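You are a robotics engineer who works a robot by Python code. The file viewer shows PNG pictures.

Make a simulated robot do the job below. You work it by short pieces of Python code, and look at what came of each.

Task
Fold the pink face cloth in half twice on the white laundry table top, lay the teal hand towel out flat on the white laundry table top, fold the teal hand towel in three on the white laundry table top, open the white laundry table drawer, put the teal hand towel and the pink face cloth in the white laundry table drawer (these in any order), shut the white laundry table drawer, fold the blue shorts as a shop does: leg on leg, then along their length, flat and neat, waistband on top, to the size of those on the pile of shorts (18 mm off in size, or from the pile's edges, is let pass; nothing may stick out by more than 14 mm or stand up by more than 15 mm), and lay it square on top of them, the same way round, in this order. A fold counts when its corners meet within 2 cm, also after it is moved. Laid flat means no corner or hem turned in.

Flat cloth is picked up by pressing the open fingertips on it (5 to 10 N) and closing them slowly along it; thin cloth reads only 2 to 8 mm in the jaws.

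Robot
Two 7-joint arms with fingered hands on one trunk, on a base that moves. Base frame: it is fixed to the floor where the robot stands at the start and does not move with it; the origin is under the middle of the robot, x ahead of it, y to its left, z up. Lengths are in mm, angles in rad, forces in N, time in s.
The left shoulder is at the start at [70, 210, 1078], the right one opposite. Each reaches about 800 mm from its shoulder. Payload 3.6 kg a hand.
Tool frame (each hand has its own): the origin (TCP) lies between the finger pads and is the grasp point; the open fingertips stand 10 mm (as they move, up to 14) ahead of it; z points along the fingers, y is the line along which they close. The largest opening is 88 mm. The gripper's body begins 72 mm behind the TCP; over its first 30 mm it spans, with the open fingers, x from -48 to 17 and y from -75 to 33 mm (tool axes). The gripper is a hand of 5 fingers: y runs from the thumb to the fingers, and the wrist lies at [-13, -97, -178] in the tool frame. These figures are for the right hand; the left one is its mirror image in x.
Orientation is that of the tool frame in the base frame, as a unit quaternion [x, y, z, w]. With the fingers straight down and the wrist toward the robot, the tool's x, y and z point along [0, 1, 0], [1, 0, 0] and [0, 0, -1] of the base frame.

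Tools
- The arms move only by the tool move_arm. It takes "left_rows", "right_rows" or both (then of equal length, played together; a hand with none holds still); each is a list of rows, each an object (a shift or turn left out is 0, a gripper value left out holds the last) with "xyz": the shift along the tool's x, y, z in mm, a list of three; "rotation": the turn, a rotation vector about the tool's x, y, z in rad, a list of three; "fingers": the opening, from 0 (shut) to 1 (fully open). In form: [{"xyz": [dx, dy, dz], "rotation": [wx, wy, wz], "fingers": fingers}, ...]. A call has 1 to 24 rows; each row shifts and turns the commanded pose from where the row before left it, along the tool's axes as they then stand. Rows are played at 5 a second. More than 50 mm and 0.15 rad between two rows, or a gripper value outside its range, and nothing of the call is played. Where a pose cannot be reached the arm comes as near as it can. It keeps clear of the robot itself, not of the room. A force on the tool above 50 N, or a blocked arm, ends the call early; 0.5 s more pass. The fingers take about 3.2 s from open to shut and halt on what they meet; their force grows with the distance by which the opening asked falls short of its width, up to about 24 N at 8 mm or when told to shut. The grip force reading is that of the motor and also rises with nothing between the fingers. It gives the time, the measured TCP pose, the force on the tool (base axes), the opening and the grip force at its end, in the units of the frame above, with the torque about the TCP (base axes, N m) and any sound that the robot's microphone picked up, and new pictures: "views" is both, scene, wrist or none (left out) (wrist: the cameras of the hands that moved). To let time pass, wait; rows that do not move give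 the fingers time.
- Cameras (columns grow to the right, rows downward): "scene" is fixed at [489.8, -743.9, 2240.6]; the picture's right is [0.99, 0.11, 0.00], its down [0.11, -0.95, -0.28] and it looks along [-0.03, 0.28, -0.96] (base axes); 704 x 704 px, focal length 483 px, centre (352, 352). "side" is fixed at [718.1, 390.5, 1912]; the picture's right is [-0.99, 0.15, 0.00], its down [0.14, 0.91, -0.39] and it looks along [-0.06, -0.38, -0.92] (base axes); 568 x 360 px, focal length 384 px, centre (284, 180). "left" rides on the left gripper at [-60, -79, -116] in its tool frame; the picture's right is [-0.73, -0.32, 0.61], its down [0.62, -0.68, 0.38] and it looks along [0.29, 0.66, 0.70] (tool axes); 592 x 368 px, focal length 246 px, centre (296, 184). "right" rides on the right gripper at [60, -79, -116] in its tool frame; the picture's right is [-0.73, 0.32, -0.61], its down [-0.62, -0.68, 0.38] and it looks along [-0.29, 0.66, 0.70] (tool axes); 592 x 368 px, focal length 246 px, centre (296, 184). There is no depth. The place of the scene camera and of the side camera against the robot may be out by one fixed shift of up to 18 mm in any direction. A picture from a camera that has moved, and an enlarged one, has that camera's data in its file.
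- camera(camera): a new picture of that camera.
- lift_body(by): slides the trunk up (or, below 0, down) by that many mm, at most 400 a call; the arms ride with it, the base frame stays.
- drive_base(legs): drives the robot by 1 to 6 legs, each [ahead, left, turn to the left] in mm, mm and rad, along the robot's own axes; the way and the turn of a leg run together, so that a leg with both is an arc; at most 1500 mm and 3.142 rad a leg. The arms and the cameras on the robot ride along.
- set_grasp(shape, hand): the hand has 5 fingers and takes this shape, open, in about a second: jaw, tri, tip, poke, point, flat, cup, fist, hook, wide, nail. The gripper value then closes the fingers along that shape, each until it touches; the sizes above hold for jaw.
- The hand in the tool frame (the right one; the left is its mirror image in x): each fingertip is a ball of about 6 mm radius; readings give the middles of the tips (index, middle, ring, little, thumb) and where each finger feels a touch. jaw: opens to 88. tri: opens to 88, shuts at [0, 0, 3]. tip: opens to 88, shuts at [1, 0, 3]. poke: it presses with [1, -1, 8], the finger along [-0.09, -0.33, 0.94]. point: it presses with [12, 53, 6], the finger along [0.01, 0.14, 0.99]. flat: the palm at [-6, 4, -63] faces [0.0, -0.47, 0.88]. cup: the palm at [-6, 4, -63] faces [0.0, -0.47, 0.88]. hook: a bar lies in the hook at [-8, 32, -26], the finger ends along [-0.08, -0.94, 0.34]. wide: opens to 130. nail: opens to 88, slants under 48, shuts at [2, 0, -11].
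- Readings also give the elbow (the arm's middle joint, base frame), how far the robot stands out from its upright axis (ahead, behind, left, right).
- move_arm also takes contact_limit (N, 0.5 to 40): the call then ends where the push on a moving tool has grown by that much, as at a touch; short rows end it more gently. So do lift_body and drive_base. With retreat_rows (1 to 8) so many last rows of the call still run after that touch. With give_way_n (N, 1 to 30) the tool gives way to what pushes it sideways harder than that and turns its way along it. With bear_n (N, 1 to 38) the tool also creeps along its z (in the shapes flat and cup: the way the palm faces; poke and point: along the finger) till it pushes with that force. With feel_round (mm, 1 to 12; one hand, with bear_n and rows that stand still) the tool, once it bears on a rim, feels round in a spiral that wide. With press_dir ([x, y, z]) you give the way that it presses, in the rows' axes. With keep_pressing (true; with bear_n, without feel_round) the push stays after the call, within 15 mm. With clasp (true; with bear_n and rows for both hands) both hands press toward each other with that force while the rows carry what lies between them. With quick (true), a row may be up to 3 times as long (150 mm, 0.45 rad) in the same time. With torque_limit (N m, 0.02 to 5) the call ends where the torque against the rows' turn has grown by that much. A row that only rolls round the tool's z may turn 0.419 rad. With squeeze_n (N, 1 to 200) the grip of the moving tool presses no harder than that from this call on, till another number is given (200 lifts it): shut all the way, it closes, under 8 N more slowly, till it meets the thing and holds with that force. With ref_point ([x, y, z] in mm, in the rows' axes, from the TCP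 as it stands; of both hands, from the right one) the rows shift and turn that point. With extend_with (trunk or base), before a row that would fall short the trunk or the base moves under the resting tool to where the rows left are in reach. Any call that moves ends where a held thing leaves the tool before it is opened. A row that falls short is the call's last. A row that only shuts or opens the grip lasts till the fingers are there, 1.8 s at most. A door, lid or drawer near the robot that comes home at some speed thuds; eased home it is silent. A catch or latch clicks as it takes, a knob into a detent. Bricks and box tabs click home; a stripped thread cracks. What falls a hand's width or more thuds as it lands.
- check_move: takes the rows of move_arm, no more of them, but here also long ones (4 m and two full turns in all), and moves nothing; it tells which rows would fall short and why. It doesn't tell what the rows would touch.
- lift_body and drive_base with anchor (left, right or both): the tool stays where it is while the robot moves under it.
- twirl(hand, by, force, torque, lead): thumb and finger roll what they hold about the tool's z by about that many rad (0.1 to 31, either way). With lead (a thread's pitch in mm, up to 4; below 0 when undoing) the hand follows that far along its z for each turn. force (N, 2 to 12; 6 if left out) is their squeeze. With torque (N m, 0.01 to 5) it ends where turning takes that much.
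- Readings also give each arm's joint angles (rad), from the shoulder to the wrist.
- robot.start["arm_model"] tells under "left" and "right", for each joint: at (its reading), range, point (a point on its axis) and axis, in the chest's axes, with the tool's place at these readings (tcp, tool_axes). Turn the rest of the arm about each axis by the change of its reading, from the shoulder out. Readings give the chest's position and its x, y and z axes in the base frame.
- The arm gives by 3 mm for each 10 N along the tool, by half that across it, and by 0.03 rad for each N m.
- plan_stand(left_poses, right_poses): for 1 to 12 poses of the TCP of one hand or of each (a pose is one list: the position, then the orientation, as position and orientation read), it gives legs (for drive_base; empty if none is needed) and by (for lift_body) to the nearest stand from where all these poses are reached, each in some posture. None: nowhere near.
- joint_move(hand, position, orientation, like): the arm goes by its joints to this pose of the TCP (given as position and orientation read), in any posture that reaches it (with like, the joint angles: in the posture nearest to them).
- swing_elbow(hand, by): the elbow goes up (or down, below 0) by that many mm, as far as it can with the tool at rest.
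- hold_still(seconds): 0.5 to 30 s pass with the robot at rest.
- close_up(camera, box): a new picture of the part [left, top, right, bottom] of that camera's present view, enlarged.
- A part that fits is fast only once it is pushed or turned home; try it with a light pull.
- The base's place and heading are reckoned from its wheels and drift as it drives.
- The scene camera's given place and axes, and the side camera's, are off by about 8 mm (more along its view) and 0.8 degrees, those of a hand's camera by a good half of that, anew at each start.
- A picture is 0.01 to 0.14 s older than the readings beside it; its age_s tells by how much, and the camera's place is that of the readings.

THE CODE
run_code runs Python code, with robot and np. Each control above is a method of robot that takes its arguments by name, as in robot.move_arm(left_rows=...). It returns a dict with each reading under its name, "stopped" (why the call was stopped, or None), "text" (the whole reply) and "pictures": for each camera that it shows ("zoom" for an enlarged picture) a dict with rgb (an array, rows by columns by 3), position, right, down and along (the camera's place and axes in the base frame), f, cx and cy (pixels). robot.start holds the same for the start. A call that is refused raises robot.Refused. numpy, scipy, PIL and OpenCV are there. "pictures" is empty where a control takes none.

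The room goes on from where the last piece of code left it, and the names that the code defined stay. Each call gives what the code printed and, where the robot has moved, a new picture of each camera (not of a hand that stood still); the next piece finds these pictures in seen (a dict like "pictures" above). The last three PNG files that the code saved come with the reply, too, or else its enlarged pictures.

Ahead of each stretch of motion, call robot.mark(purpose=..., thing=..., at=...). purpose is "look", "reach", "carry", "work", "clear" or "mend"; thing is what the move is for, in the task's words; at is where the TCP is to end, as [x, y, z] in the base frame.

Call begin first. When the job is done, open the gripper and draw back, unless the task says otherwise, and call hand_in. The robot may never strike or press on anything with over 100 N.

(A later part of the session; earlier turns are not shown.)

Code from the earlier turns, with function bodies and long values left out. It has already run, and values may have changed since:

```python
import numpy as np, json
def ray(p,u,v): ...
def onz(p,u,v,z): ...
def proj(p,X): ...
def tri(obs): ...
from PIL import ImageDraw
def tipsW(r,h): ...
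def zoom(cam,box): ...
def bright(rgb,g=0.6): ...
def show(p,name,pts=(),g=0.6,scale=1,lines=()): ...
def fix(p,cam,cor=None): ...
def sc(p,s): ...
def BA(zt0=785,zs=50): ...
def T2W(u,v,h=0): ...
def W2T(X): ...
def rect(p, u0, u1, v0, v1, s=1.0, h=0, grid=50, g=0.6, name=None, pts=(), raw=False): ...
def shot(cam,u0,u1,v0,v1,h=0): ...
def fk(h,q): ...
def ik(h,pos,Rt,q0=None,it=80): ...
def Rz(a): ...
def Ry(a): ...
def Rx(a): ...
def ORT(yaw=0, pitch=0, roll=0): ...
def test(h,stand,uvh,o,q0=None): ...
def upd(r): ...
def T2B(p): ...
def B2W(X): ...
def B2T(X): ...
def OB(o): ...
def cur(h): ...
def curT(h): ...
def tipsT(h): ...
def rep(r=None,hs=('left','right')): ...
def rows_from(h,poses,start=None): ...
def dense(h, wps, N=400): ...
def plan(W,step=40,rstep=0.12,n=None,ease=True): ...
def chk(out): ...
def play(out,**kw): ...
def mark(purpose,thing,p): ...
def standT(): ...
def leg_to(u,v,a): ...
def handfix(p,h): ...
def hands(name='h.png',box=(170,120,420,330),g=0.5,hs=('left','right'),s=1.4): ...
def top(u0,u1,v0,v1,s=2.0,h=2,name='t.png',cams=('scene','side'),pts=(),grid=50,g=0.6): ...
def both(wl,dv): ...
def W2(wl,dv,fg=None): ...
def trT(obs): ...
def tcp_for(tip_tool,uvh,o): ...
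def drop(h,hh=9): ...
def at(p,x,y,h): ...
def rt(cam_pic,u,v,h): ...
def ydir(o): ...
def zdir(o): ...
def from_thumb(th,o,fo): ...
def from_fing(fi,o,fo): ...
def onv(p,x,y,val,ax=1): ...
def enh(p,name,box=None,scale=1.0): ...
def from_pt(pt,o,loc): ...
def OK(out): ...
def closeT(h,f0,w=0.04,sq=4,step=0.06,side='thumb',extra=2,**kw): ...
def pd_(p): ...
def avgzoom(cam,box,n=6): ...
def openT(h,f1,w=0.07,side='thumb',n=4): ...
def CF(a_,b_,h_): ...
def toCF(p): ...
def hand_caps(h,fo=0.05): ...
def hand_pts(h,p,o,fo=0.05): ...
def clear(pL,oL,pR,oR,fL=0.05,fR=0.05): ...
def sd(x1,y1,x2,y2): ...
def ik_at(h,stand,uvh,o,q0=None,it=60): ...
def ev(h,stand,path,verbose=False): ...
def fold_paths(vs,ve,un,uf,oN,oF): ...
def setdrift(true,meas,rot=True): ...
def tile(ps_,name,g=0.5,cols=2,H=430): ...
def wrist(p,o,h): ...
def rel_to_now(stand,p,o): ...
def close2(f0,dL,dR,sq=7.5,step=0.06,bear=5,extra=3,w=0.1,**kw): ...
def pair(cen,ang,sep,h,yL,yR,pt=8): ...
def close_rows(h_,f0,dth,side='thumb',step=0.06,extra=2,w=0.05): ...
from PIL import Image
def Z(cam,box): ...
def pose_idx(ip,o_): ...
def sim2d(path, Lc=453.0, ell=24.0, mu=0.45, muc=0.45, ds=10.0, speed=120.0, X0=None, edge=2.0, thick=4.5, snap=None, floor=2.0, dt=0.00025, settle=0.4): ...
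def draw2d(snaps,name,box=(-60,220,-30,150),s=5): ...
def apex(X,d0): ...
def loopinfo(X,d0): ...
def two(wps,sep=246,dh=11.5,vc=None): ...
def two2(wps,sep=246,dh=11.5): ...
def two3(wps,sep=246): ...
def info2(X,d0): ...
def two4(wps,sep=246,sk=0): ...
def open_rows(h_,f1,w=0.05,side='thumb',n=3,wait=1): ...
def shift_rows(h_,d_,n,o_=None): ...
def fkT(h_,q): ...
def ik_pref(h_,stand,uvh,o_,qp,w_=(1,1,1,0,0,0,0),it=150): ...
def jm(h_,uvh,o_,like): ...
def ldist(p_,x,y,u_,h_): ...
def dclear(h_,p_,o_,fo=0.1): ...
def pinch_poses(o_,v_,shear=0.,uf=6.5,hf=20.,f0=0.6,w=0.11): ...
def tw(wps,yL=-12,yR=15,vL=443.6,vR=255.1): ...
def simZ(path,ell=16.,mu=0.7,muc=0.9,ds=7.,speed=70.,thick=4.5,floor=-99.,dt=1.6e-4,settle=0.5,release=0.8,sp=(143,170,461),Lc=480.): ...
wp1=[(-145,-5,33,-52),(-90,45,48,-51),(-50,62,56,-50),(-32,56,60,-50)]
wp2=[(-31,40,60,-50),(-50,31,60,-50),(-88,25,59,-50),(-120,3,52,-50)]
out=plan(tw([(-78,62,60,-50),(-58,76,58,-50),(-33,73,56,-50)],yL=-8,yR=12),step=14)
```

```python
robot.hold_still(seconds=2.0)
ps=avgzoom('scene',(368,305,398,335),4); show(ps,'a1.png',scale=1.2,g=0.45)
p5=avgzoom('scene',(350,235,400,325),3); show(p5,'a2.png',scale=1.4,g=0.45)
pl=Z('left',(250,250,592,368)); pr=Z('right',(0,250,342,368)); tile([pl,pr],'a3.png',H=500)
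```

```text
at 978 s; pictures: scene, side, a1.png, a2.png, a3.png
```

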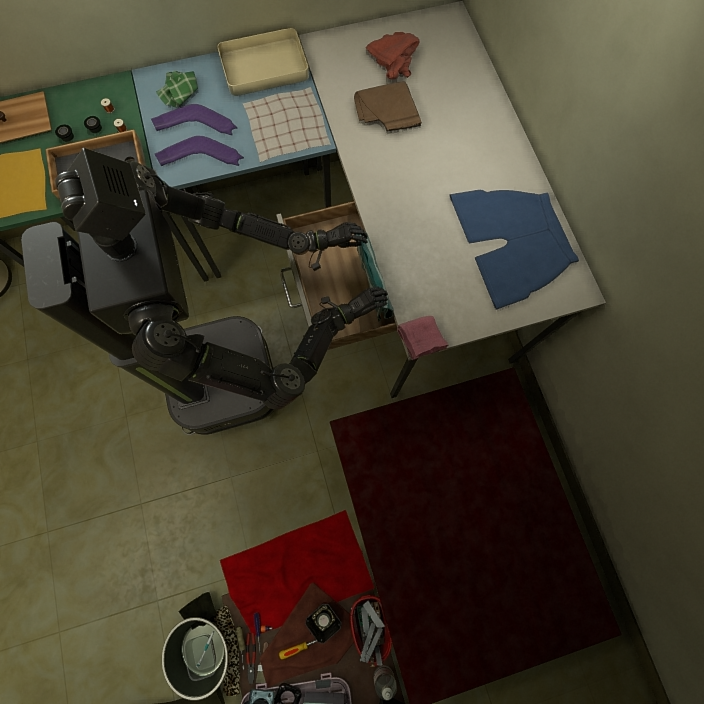

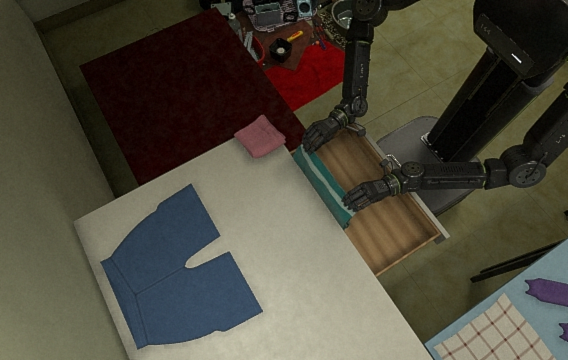

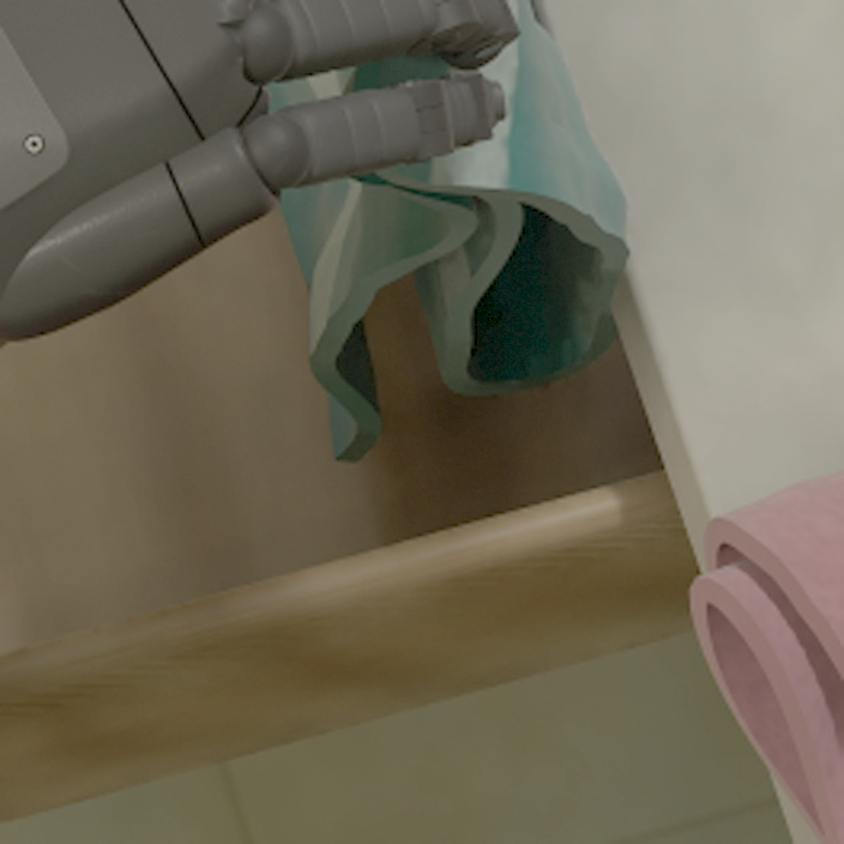

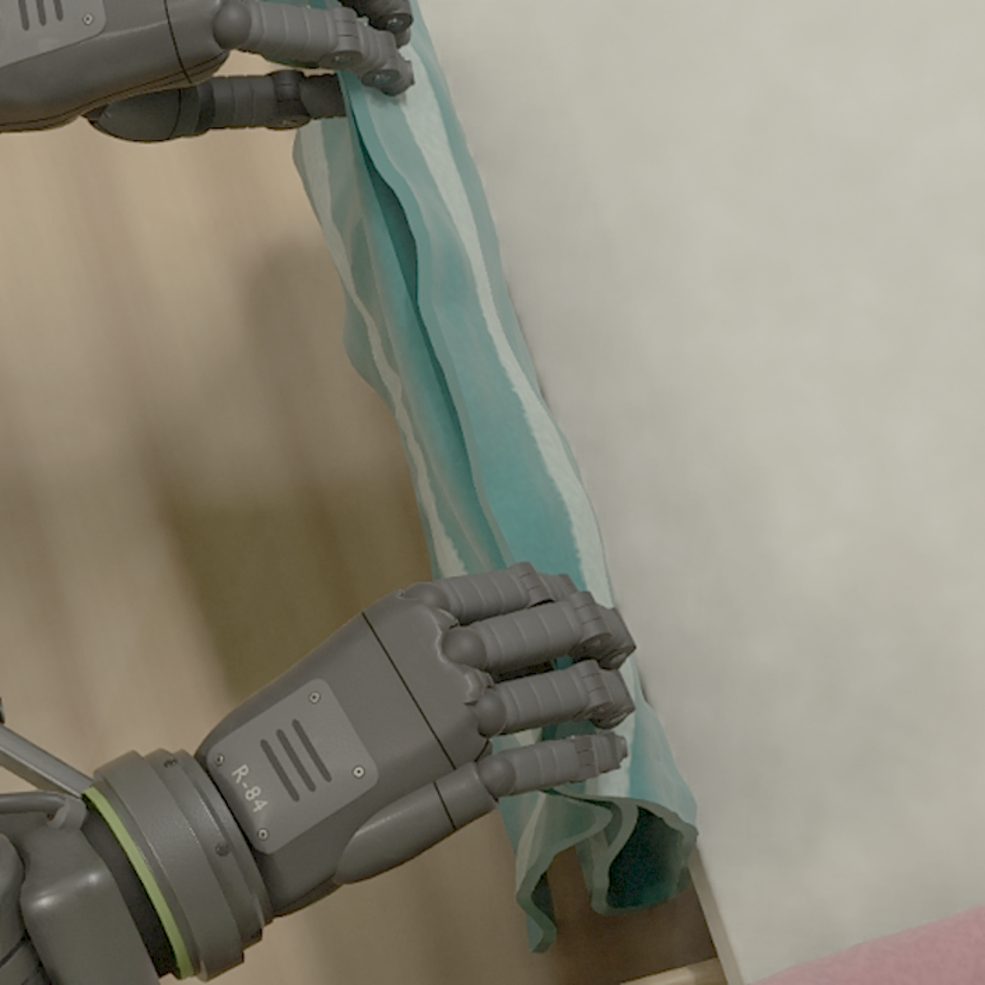

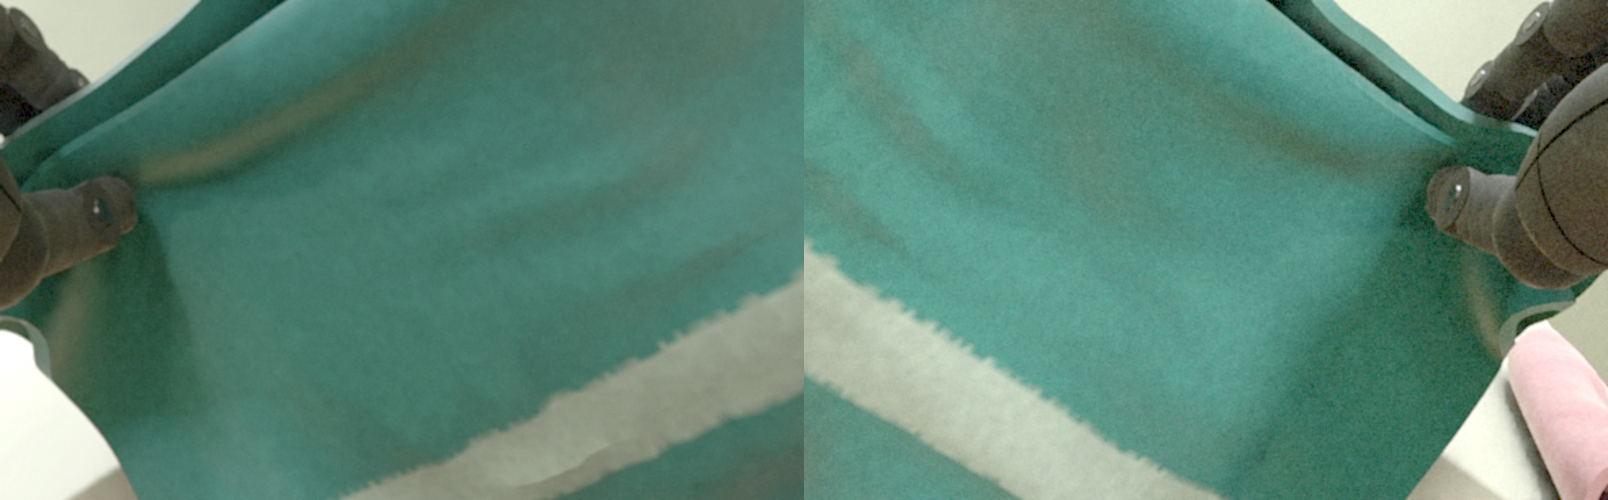

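```python
import inspect
print(curT('left'), curT('right'))
```

```text
(array([-32.646, 393.527,  73.   ]), array([-8.245, 56.306,  0.439])) (array([-32.589, 205.242,  72.3  ]), array([11.753, 55.991,  0.497]))
at 978 s; pictures: none, as the robot has not moved
```

```python
ps=[Z('scene',(290,270,410,390)),Z('side',(290,150,450,270))]
pl=handfix(robot.camera(camera='left')['pictures']['left'],'left'); pr=handfix(robot.camera(camera='right')['pictures']['right'],'right')
tile(ps+[pl,pr],'a.png',H=480)
```

```text
at 978 s; pictures: a.png
```

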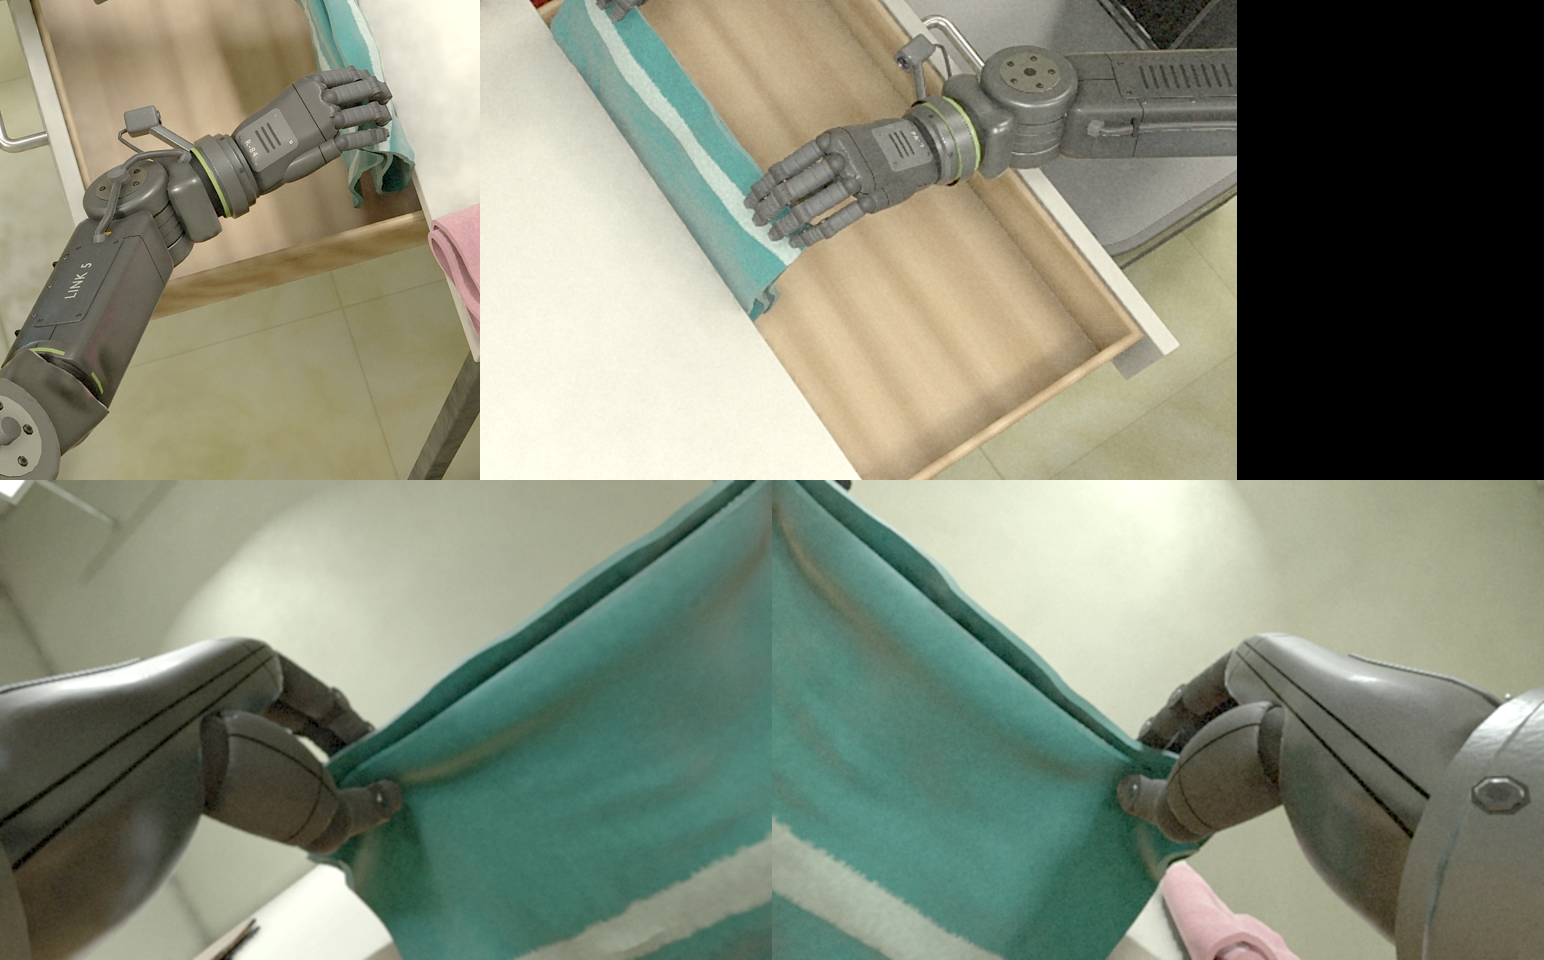

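```python
p1=avgzoom('scene',(362,295,402,335),6); p2=avgzoom('side',(345,200,385,240),6)
tile([p1,p2],'a.png',H=700,g=0.6)
print(p1['position'],p2['position'], W2T(np.array(p1['position'])), W2T(np.array(p2['position'])))
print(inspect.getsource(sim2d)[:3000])
```

```text
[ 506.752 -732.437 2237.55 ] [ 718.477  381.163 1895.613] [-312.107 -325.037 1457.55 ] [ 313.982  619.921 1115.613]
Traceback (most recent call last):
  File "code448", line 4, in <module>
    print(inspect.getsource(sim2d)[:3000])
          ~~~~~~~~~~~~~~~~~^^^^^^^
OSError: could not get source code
at 978 s; pictures: a.png
```

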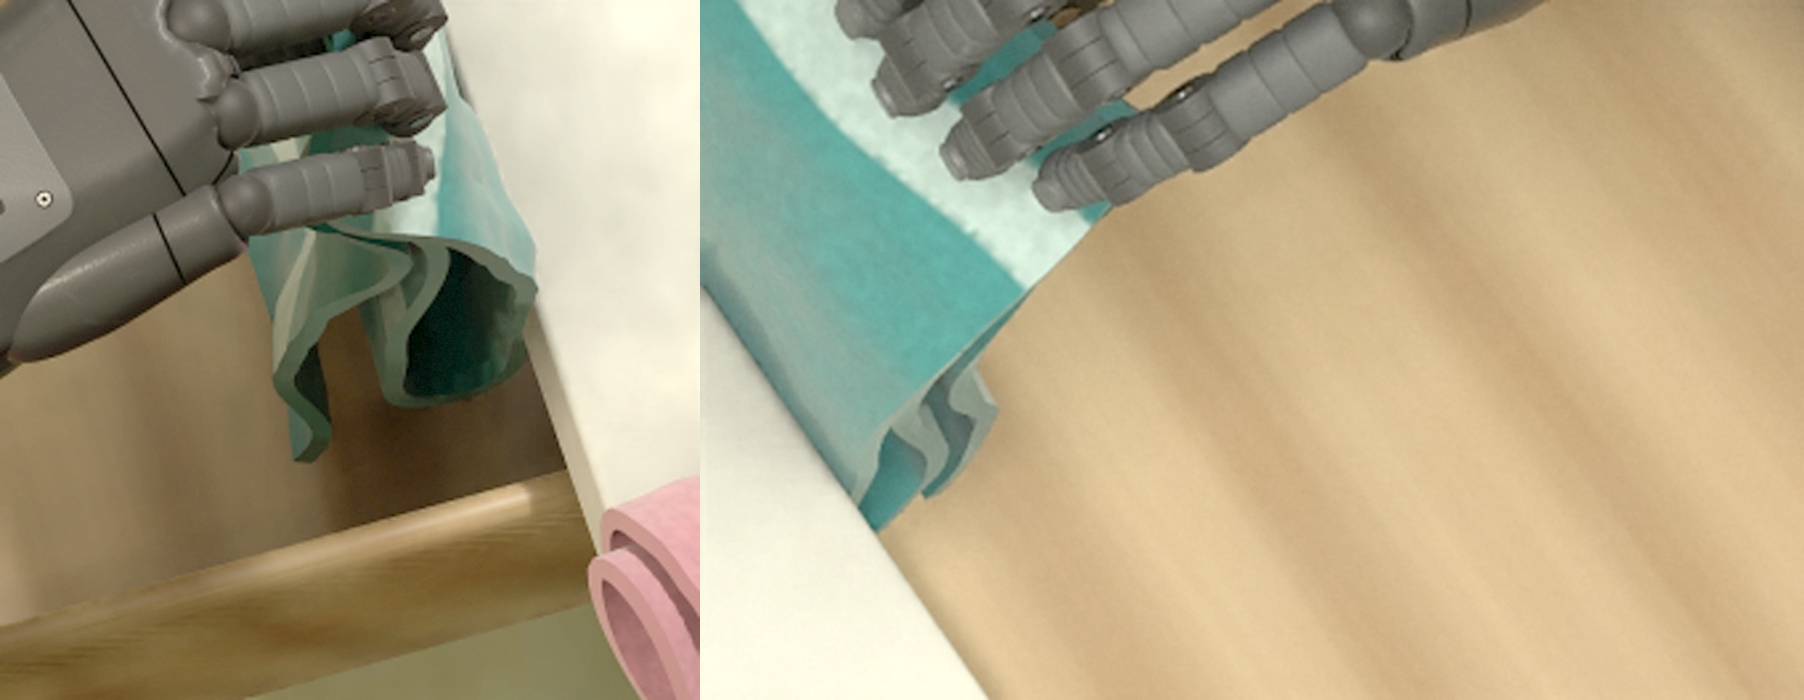

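```python
wp=[(-56,65,56,-50),(-84,52,55,-50),(-100,36,54,-50)]
W_=tw(wp,yL=-8,yR=12)
out={h+'_rows':rows_from(h,[(T2B(np.array(p)),OB(o),None) for p,o,_ in W_[h]]) for h in W_}
print(out, OK(out))
if OK(out):
    mark('carry','teal hand towel',(-180,300,-45))
    r=play(out); rep(r,['left','right'])
    p1=avgzoom('scene',(345,295,400,350),4); p2=avgzoom('side',(335,190,390,245),4)
    tile([p1,p2],'a.png',H=700,g=0.6)
```

```text
3 rows: every row is in reach
left fingertips at the last pose, as now bent (base frame): [[428.0, 8.0, 823.0], [426.0, 22.0, 823.0], [416.0, 33.0, 820.0], [406.0, 44.0, 829.0], [416.0, 8.0, 809.0]]
right fingertips at the last pose, as now bent (base frame): [[498.0, -154.0, 822.0], [507.0, -166.0, 822.0], [509.0, -181.0, 820.0], [510.0, -195.0, 827.0], [490.0, -165.0, 809.0]]
{'left_rows': [{'xyz': [-3.163, -19.484, -14.826], 'rotation': [0.00535, -0.00411, -0.00236]}, {'xyz': [-3.897, -26.283, -15.718], 'rotation': [0.01745, 0.0, -0.0]}, {'xyz': [-2.227, -22.194, -3.802], 'rotation': [0.01745, 0.0, 0.0]}], 'right_rows': [{'xyz': [4.549, -18.34, -14.09], 'rotation': [-0.00014, -0.0051, -0.00241]}, {'xyz': [5.822, -26.093, -15.436], 'rotation': [0.01745, 0.0, -0.0]}, {'xyz': [3.327, -22.083, -3.643], 'rotation': [0.01745, -0.0, 0.0]}]} True
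3 rows: every row is in reach
left fingertips at the last pose, as now bent (base frame): [[428.0, 8.0, 823.0], [426.0, 22.0, 823.0], [416.0, 33.0, 820.0], [406.0, 44.0, 829.0], [416.0, 8.0, 809.0]]
right fingertips at the last pose, as now bent (base frame): [[498.0, -154.0, 822.0], [507.0, -166.0, 822.0], [509.0, -181.0, 820.0], [510.0, -195.0, 827.0], [490.0, -165.0, 809.0]]
left T [-100.   393.6   36.1] o [-8.  53.8  0.2] F [1.4, 1.8, 0.2] w 10.8 g 7.9 q [ 0.2   0.34 -0.73  1.46  1.64  0.54 -1.21]
right T [-98.9 204.8  36.2] o [12.  53.9  0. ] F [0.3, -1.4, -1.6] w 9.6 g 7.5 q [ 0.84  0.57 -1.74  1.46 -1.05 -1.05  2.26]
t 979.1 chest z 1204.5
at 980 s; pictures: scene, right, left, side, a.png
```

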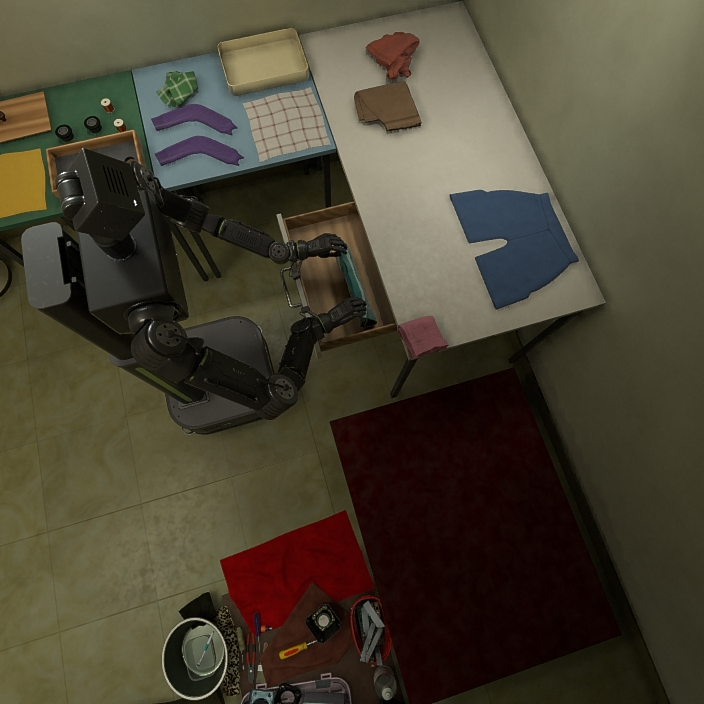

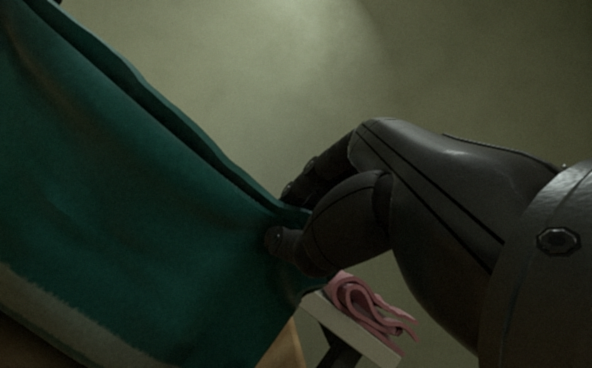

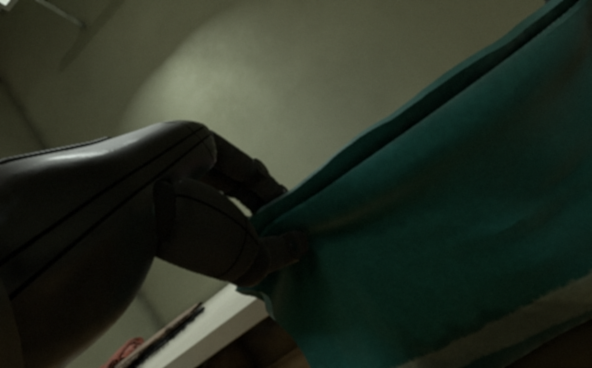

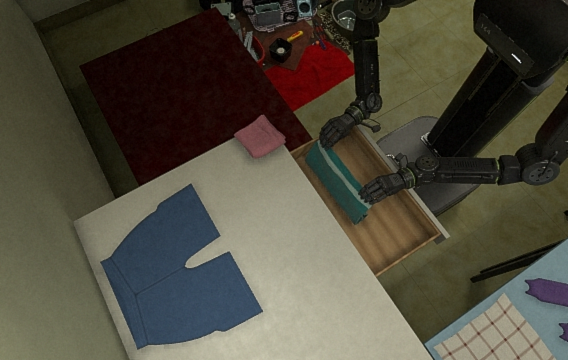

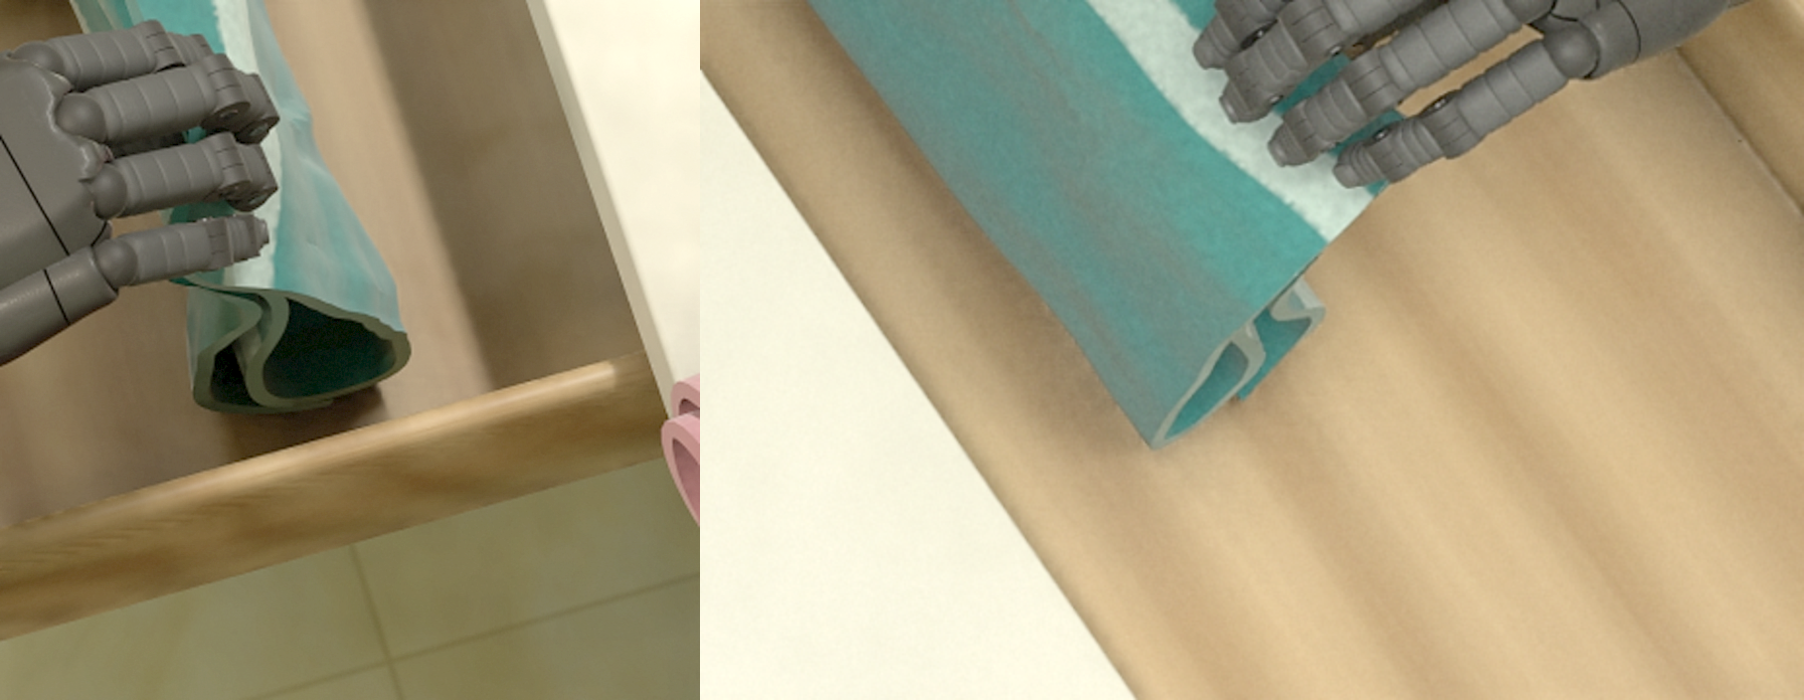

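```python
print(at(p1,410,350,-85).round(), at(p1,330,403,-97).round())
wp=[(-128,8,48,-50),(-152,-20,38,-50),(-184,-42,21,-50)]
W_=tw(wp,yL=-8,yR=12)
for h in W_:
    for p,o,_ in W_[h]: print(h,p,dclear(h,np.array(p),o))
out=plan(W_,step=28)
if OK(out):
    r=play(out); rep(r,['left','right'])
    p1=avgzoom('scene',(335,290,400,355),4); p2=avgzoom('side',(335,180,400,245),4)
    tile([p1,p2],'a.png',H=700,g=0.6)
```

```text
[-46. 172. -85.] [-69. 168. -97.]
left (-128, 393.6, 8) {'front': 37, 'right': 206, 'left': 158, 'floor': 89, 'table': 112}
left (-152, 393.6, -20) {'front': 29, 'right': 207, 'left': 164, 'floor': 62, 'table': 135}
left (-184, 393.6, -42) {'front': 12, 'right': 211, 'left': 167, 'floor': 42, 'table': 149}
right (-127, 205.1, 8) {'front': 37, 'right': 55, 'left': 356, 'floor': 89, 'table': 110}
right (-151, 205.1, -20) {'front': 30, 'right': 33, 'left': 356, 'floor': 62, 'table': 132}
right (-183, 205.1, -42) {'front': 13, 'right': 24, 'left': 357, 'floor': 42, 'table': 147}
8 rows: every row is in reach
left fingertips at the last pose, as now bent (base frame): [[353.0, -23.0, 739.0], [350.0, -10.0, 739.0], [341.0, 1.0, 740.0], [335.0, 13.0, 751.0], [335.0, -25.0, 734.0]]
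right fingertips at the last pose, as now bent (base frame): [[422.0, -185.0, 738.0], [430.0, -197.0, 739.0], [432.0, -212.0, 739.0], [438.0, -224.0, 749.0], [410.0, -199.0, 734.0]]
left T [-184.5  393.6  -41.9] o [-8.1 20.9 -0.1] F [2.3, 0.7, 0.3] w 10.8 g 7.7 q [ 0.21  0.48 -0.9   1.68  2.71  0.78 -2.  ]
right T [-183.   205.5  -41.8] o [12.  21.  -0.2] F [0.0, -0.2, -0.9] w 9.0 g 7.2 q [ 0.87  0.64 -1.81  1.68 -0.38 -0.94  1.83]
t 981.8 chest z 1205.7
at 982 s; pictures: scene, right, left, side, a.png
```

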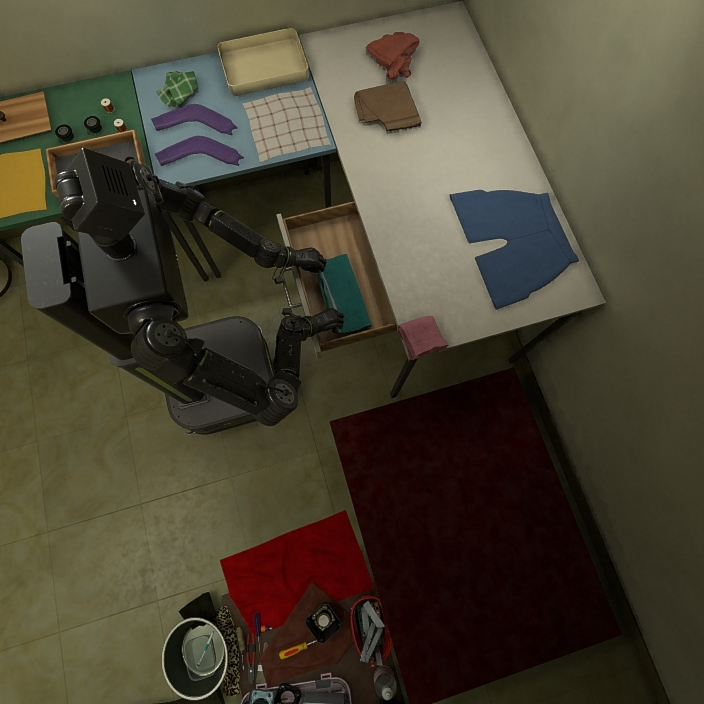

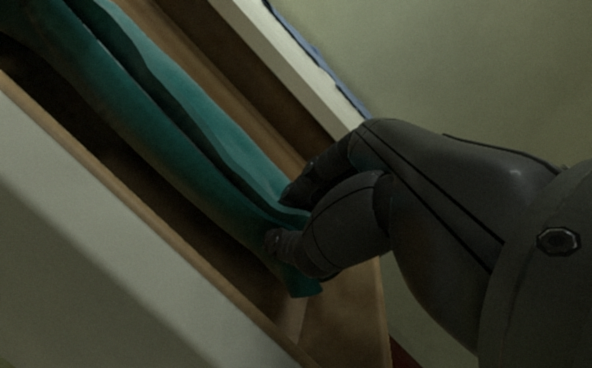

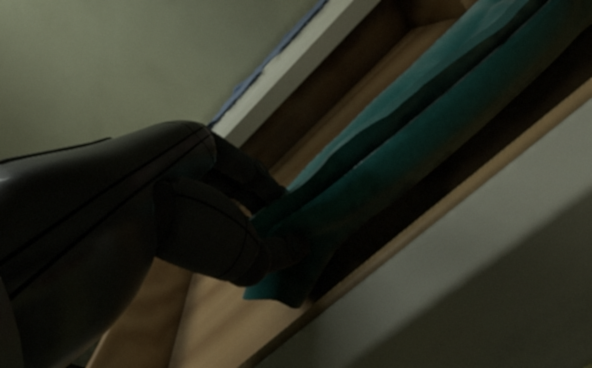

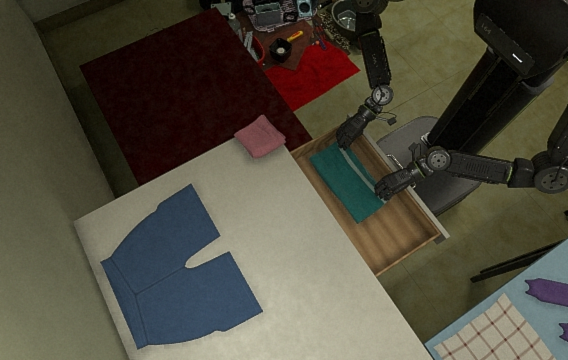

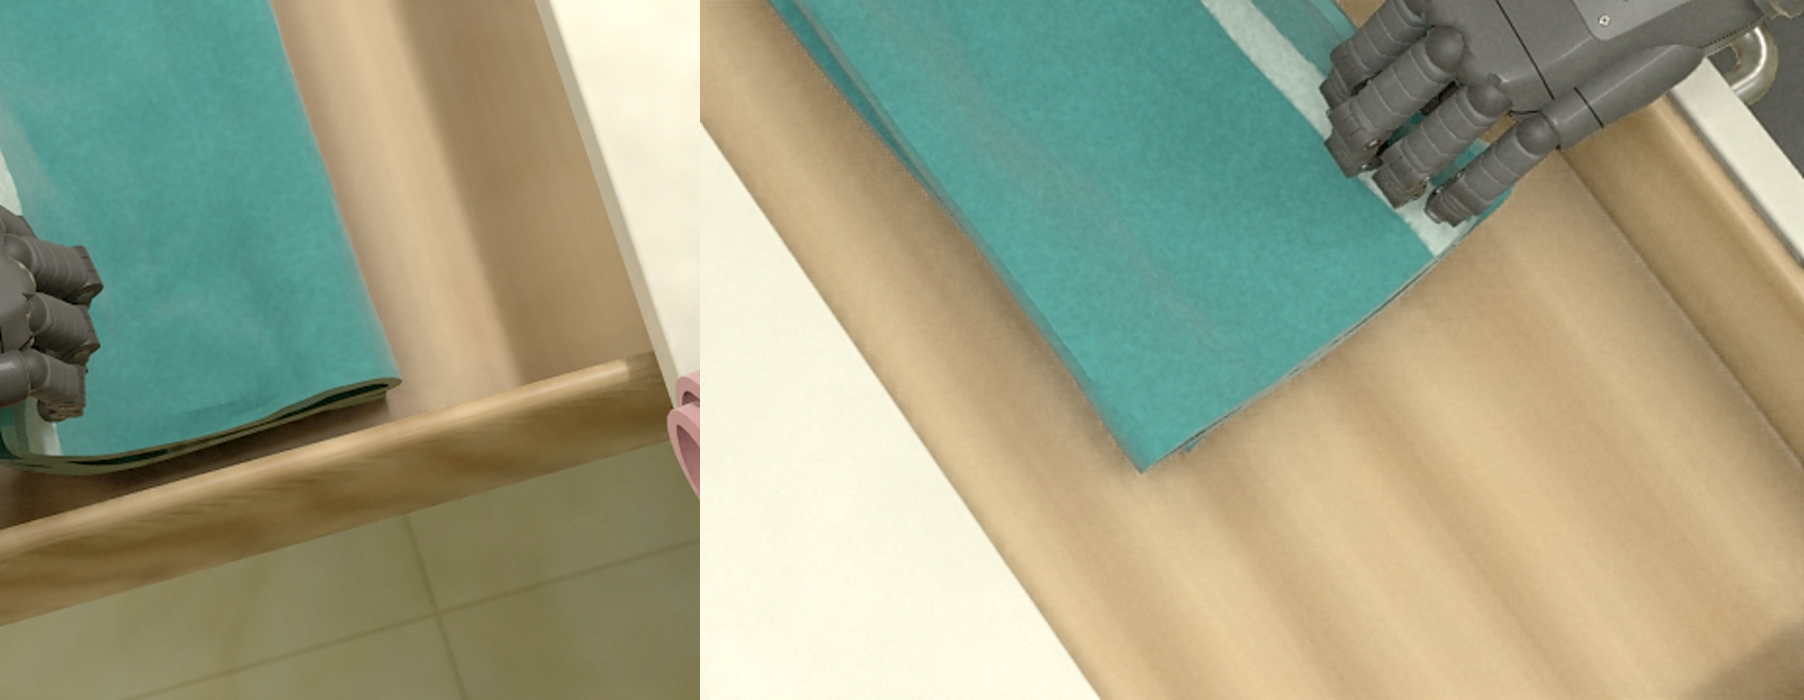

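```python
print(p2['rgb'].shape)
p3=avgzoom('side',(350,205,380,235),8); p4=avgzoom('scene',(330,240,360,270),8)
p5=avgzoom('side',(295,130,400,235),4)
tile([p3,p4],'a.png',H=700,g=0.7); show(p5,'b.png',scale=1.5)
print(p3['rgb'].shape,p4['rgb'].shape)
```

```text
(360, 568, 3)
(360, 568, 3) (704, 704, 3)
at 982 s; pictures: a.png, b.png
```

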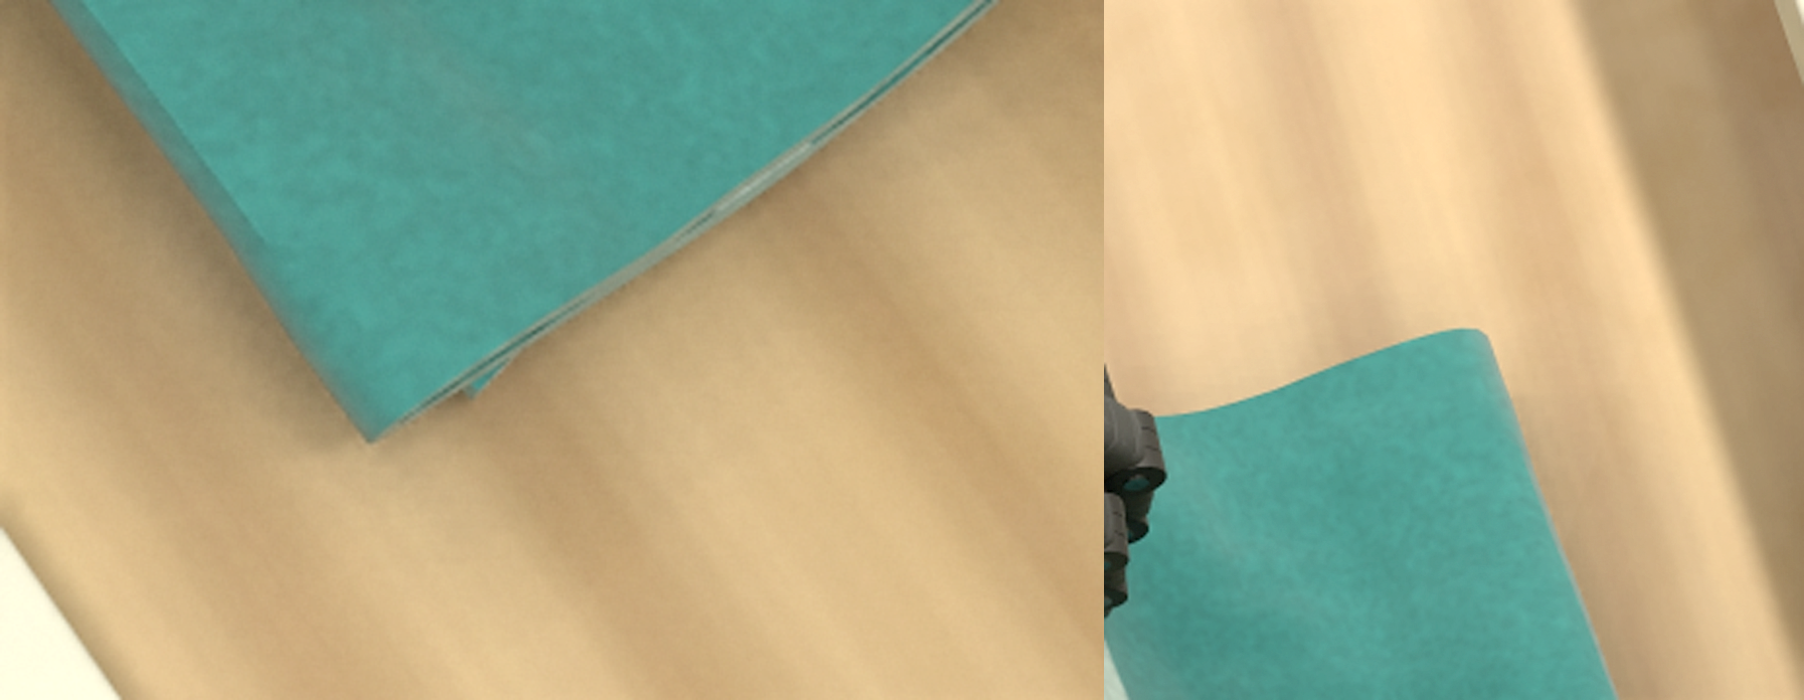

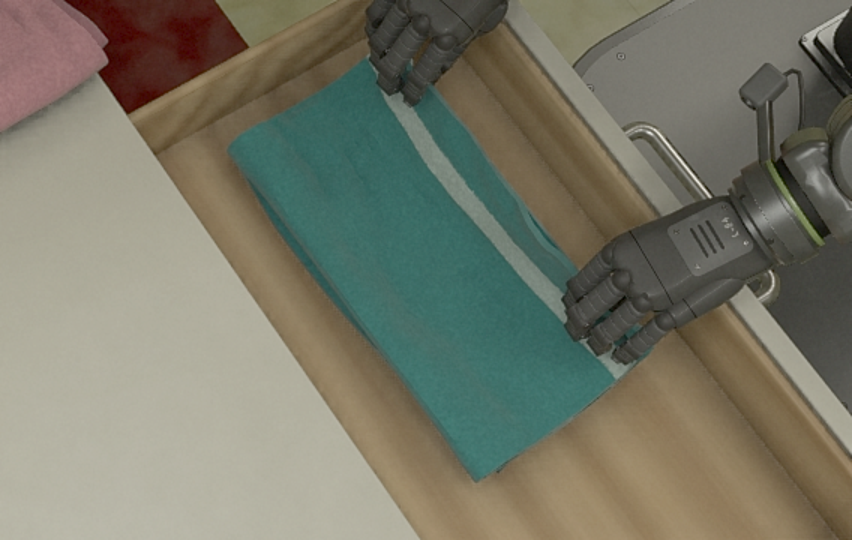

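```python
s_=360/700
print('loop',trT([(p3,371*s_,441*s_),(p4,(1486-1104)*704/700,335*704/700)]))
for hh in (-90,-85,-80): print(hh,at(p3,371*s_,441*s_,hh).round(1))
print('hem',at(p3,472*s_,397*s_,-97).round(1))
```

```text
loop (array([-70.8, 443.3, -81.3]), [1.0, 1.0])
-90 [-72.8 441.4 -90. ]
-85 [-71.2 442.1 -85. ]
-80 [-69.6 442.9 -80. ]
hem [-90.8 442.6 -97. ]
at 982 s; pictures: none, as the robot has not moved
```

```python
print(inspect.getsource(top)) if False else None
p6=avgzoom('side',(300,135,385,230),8)
def rect(p,u0,u1,v0,v1,s,h,name,grid=20,g=0.6):
    W_=int((v1-v0)*s);H_=int((u1-u0)*s)
    vv=v1-(np.arange(W_)+.5)/s; uu=u1-(np.arange(H_)+.5)/s
    U,V=np.meshgrid(uu,vv,indexing='ij')
    o_=np.array(proj(p,(u0,v0,h)))
    # homography from 4 points
    import cv2
    src_=np.float32([[0,0],[W_,0],[W_,H_],[0,H_]]); dst_=np.float32([proj(p,X) for X in [(u1,v1,h),(u1,v0,h),(u0,v0,h),(u0,v1,h)]])-0.5
    Hm=cv2.getPerspectiveTransform(src_-0.5,dst_)
    im=cv2.warpPerspective(bright(p['rgb'],g),Hm,(W_,H_),flags=cv2.WARP_INVERSE_MAP|cv2.INTER_CUBIC)
    im=Image.fromarray(im); d=ImageDraw.Draw(im)
    if grid:
        for u_ in range(int(np.ceil(u0/grid))*grid,int(u1)+1,grid):
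            y=(u1-u_)*s; d.text((2,y-5),str(u_),fill=(255,0,0))
            for v_ in range(int(np.ceil(v0/grid))*grid,int(v1)+1,grid):
                x=(v1-v_)*s; d.line([x-3,y,x+3,y],fill=(255,0,0)); d.line([x,y-3,x,y+3],fill=(255,0,0))
        for v_ in range(int(np.ceil(v0/grid))*grid,int(v1)+1,grid): d.text(((v1-v_)*s-8,2),str(v_),fill=(255,0,0))
    if name: im.save(name)
    return im
try:
    print(proj(p6,(-70,443,-81)), proj(p6,T2W((-70,443,-81))))
except Exception as ex: print(ex)
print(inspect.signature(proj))
```

```text
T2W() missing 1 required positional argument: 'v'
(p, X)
at 982 s; pictures: 2473_zoom.png, 2474_zoom.png, 2475_zoom.png
```

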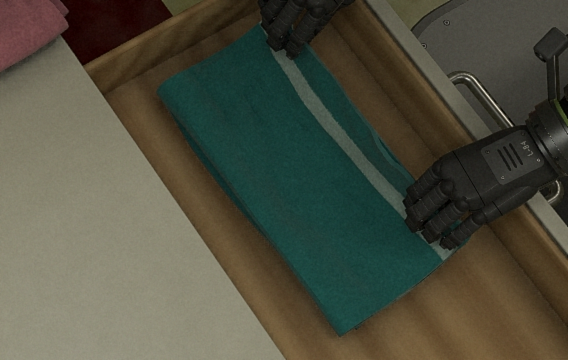

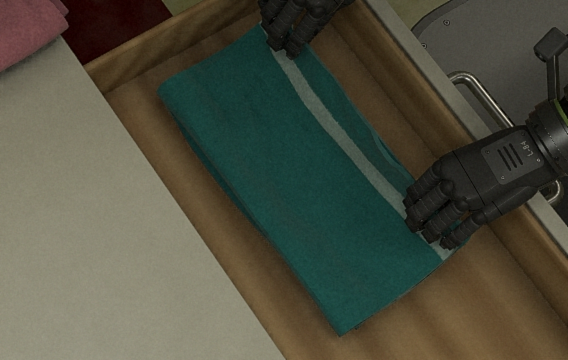

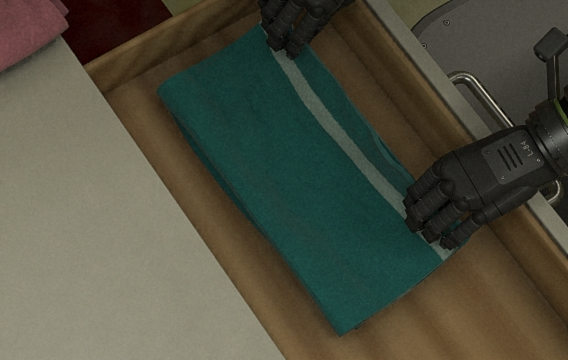

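```python
import cv2
def pj(p,X): return np.array(proj(p,T2W(*X)))
print(pj(p3,(-70.8,443.3,-81.3)), 371*s_,441*s_)
def rect(p,u0,u1,v0,v1,s,h,name,grid=20,g=0.6):
    W_=int((v1-v0)*s);H_=int((u1-u0)*s)
    src_=np.float32([[0,0],[W_,0],[W_,H_],[0,H_]]); dst_=np.float32([pj(p,X) for X in [(u1,v1,h),(u1,v0,h),(u0,v0,h),(u0,v1,h)]])-0.5
    Hm=cv2.getPerspectiveTransform(src_-0.5,dst_)
    im=cv2.warpPerspective(bright(p['rgb'],g),Hm,(W_,H_),flags=cv2.WARP_INVERSE_MAP|cv2.INTER_CUBIC)
    im=Image.fromarray(im); d=ImageDraw.Draw(im)
    if grid:
        for u_ in range(int(np.ceil(u0/grid))*grid,int(u1)+1,grid):
            y=(u1-u_)*s; d.text((2,y-5),str(u_),fill=(255,0,0))
            for v_ in range(int(np.ceil(v0/grid))*grid,int(v1)+1,grid):
                x=(v1-v_)*s; d.line([x-3,y,x+3,y],fill=(255,0,0)); d.line([x,y-3,x,y+3],fill=(255,0,0))
        for v_ in range(int(np.ceil(v0/grid))*grid,int(v1)+1,grid): d.text(((v1-v_)*s-8,2),str(v_),fill=(255,0,0))
    if name: im.save(name)
    return im
rect(p6,-240,-30,130,480,4,-97,'a.png')
pl=handfix(robot.camera(camera='left')['pictures']['left'],'left'); pr=handfix(robot.camera(camera='right')['pictures']['right'],'right')
pl2=avgzoom('left',(200,130,460,330),4); pr2=avgzoom('right',(130,130,390,330),4)
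tile([pl2,pr2],'b.png',H=550)
```

```text
[194.645 227.165] 190.79999999999998 226.79999999999998
at 982 s; pictures: a.png, b.png
```

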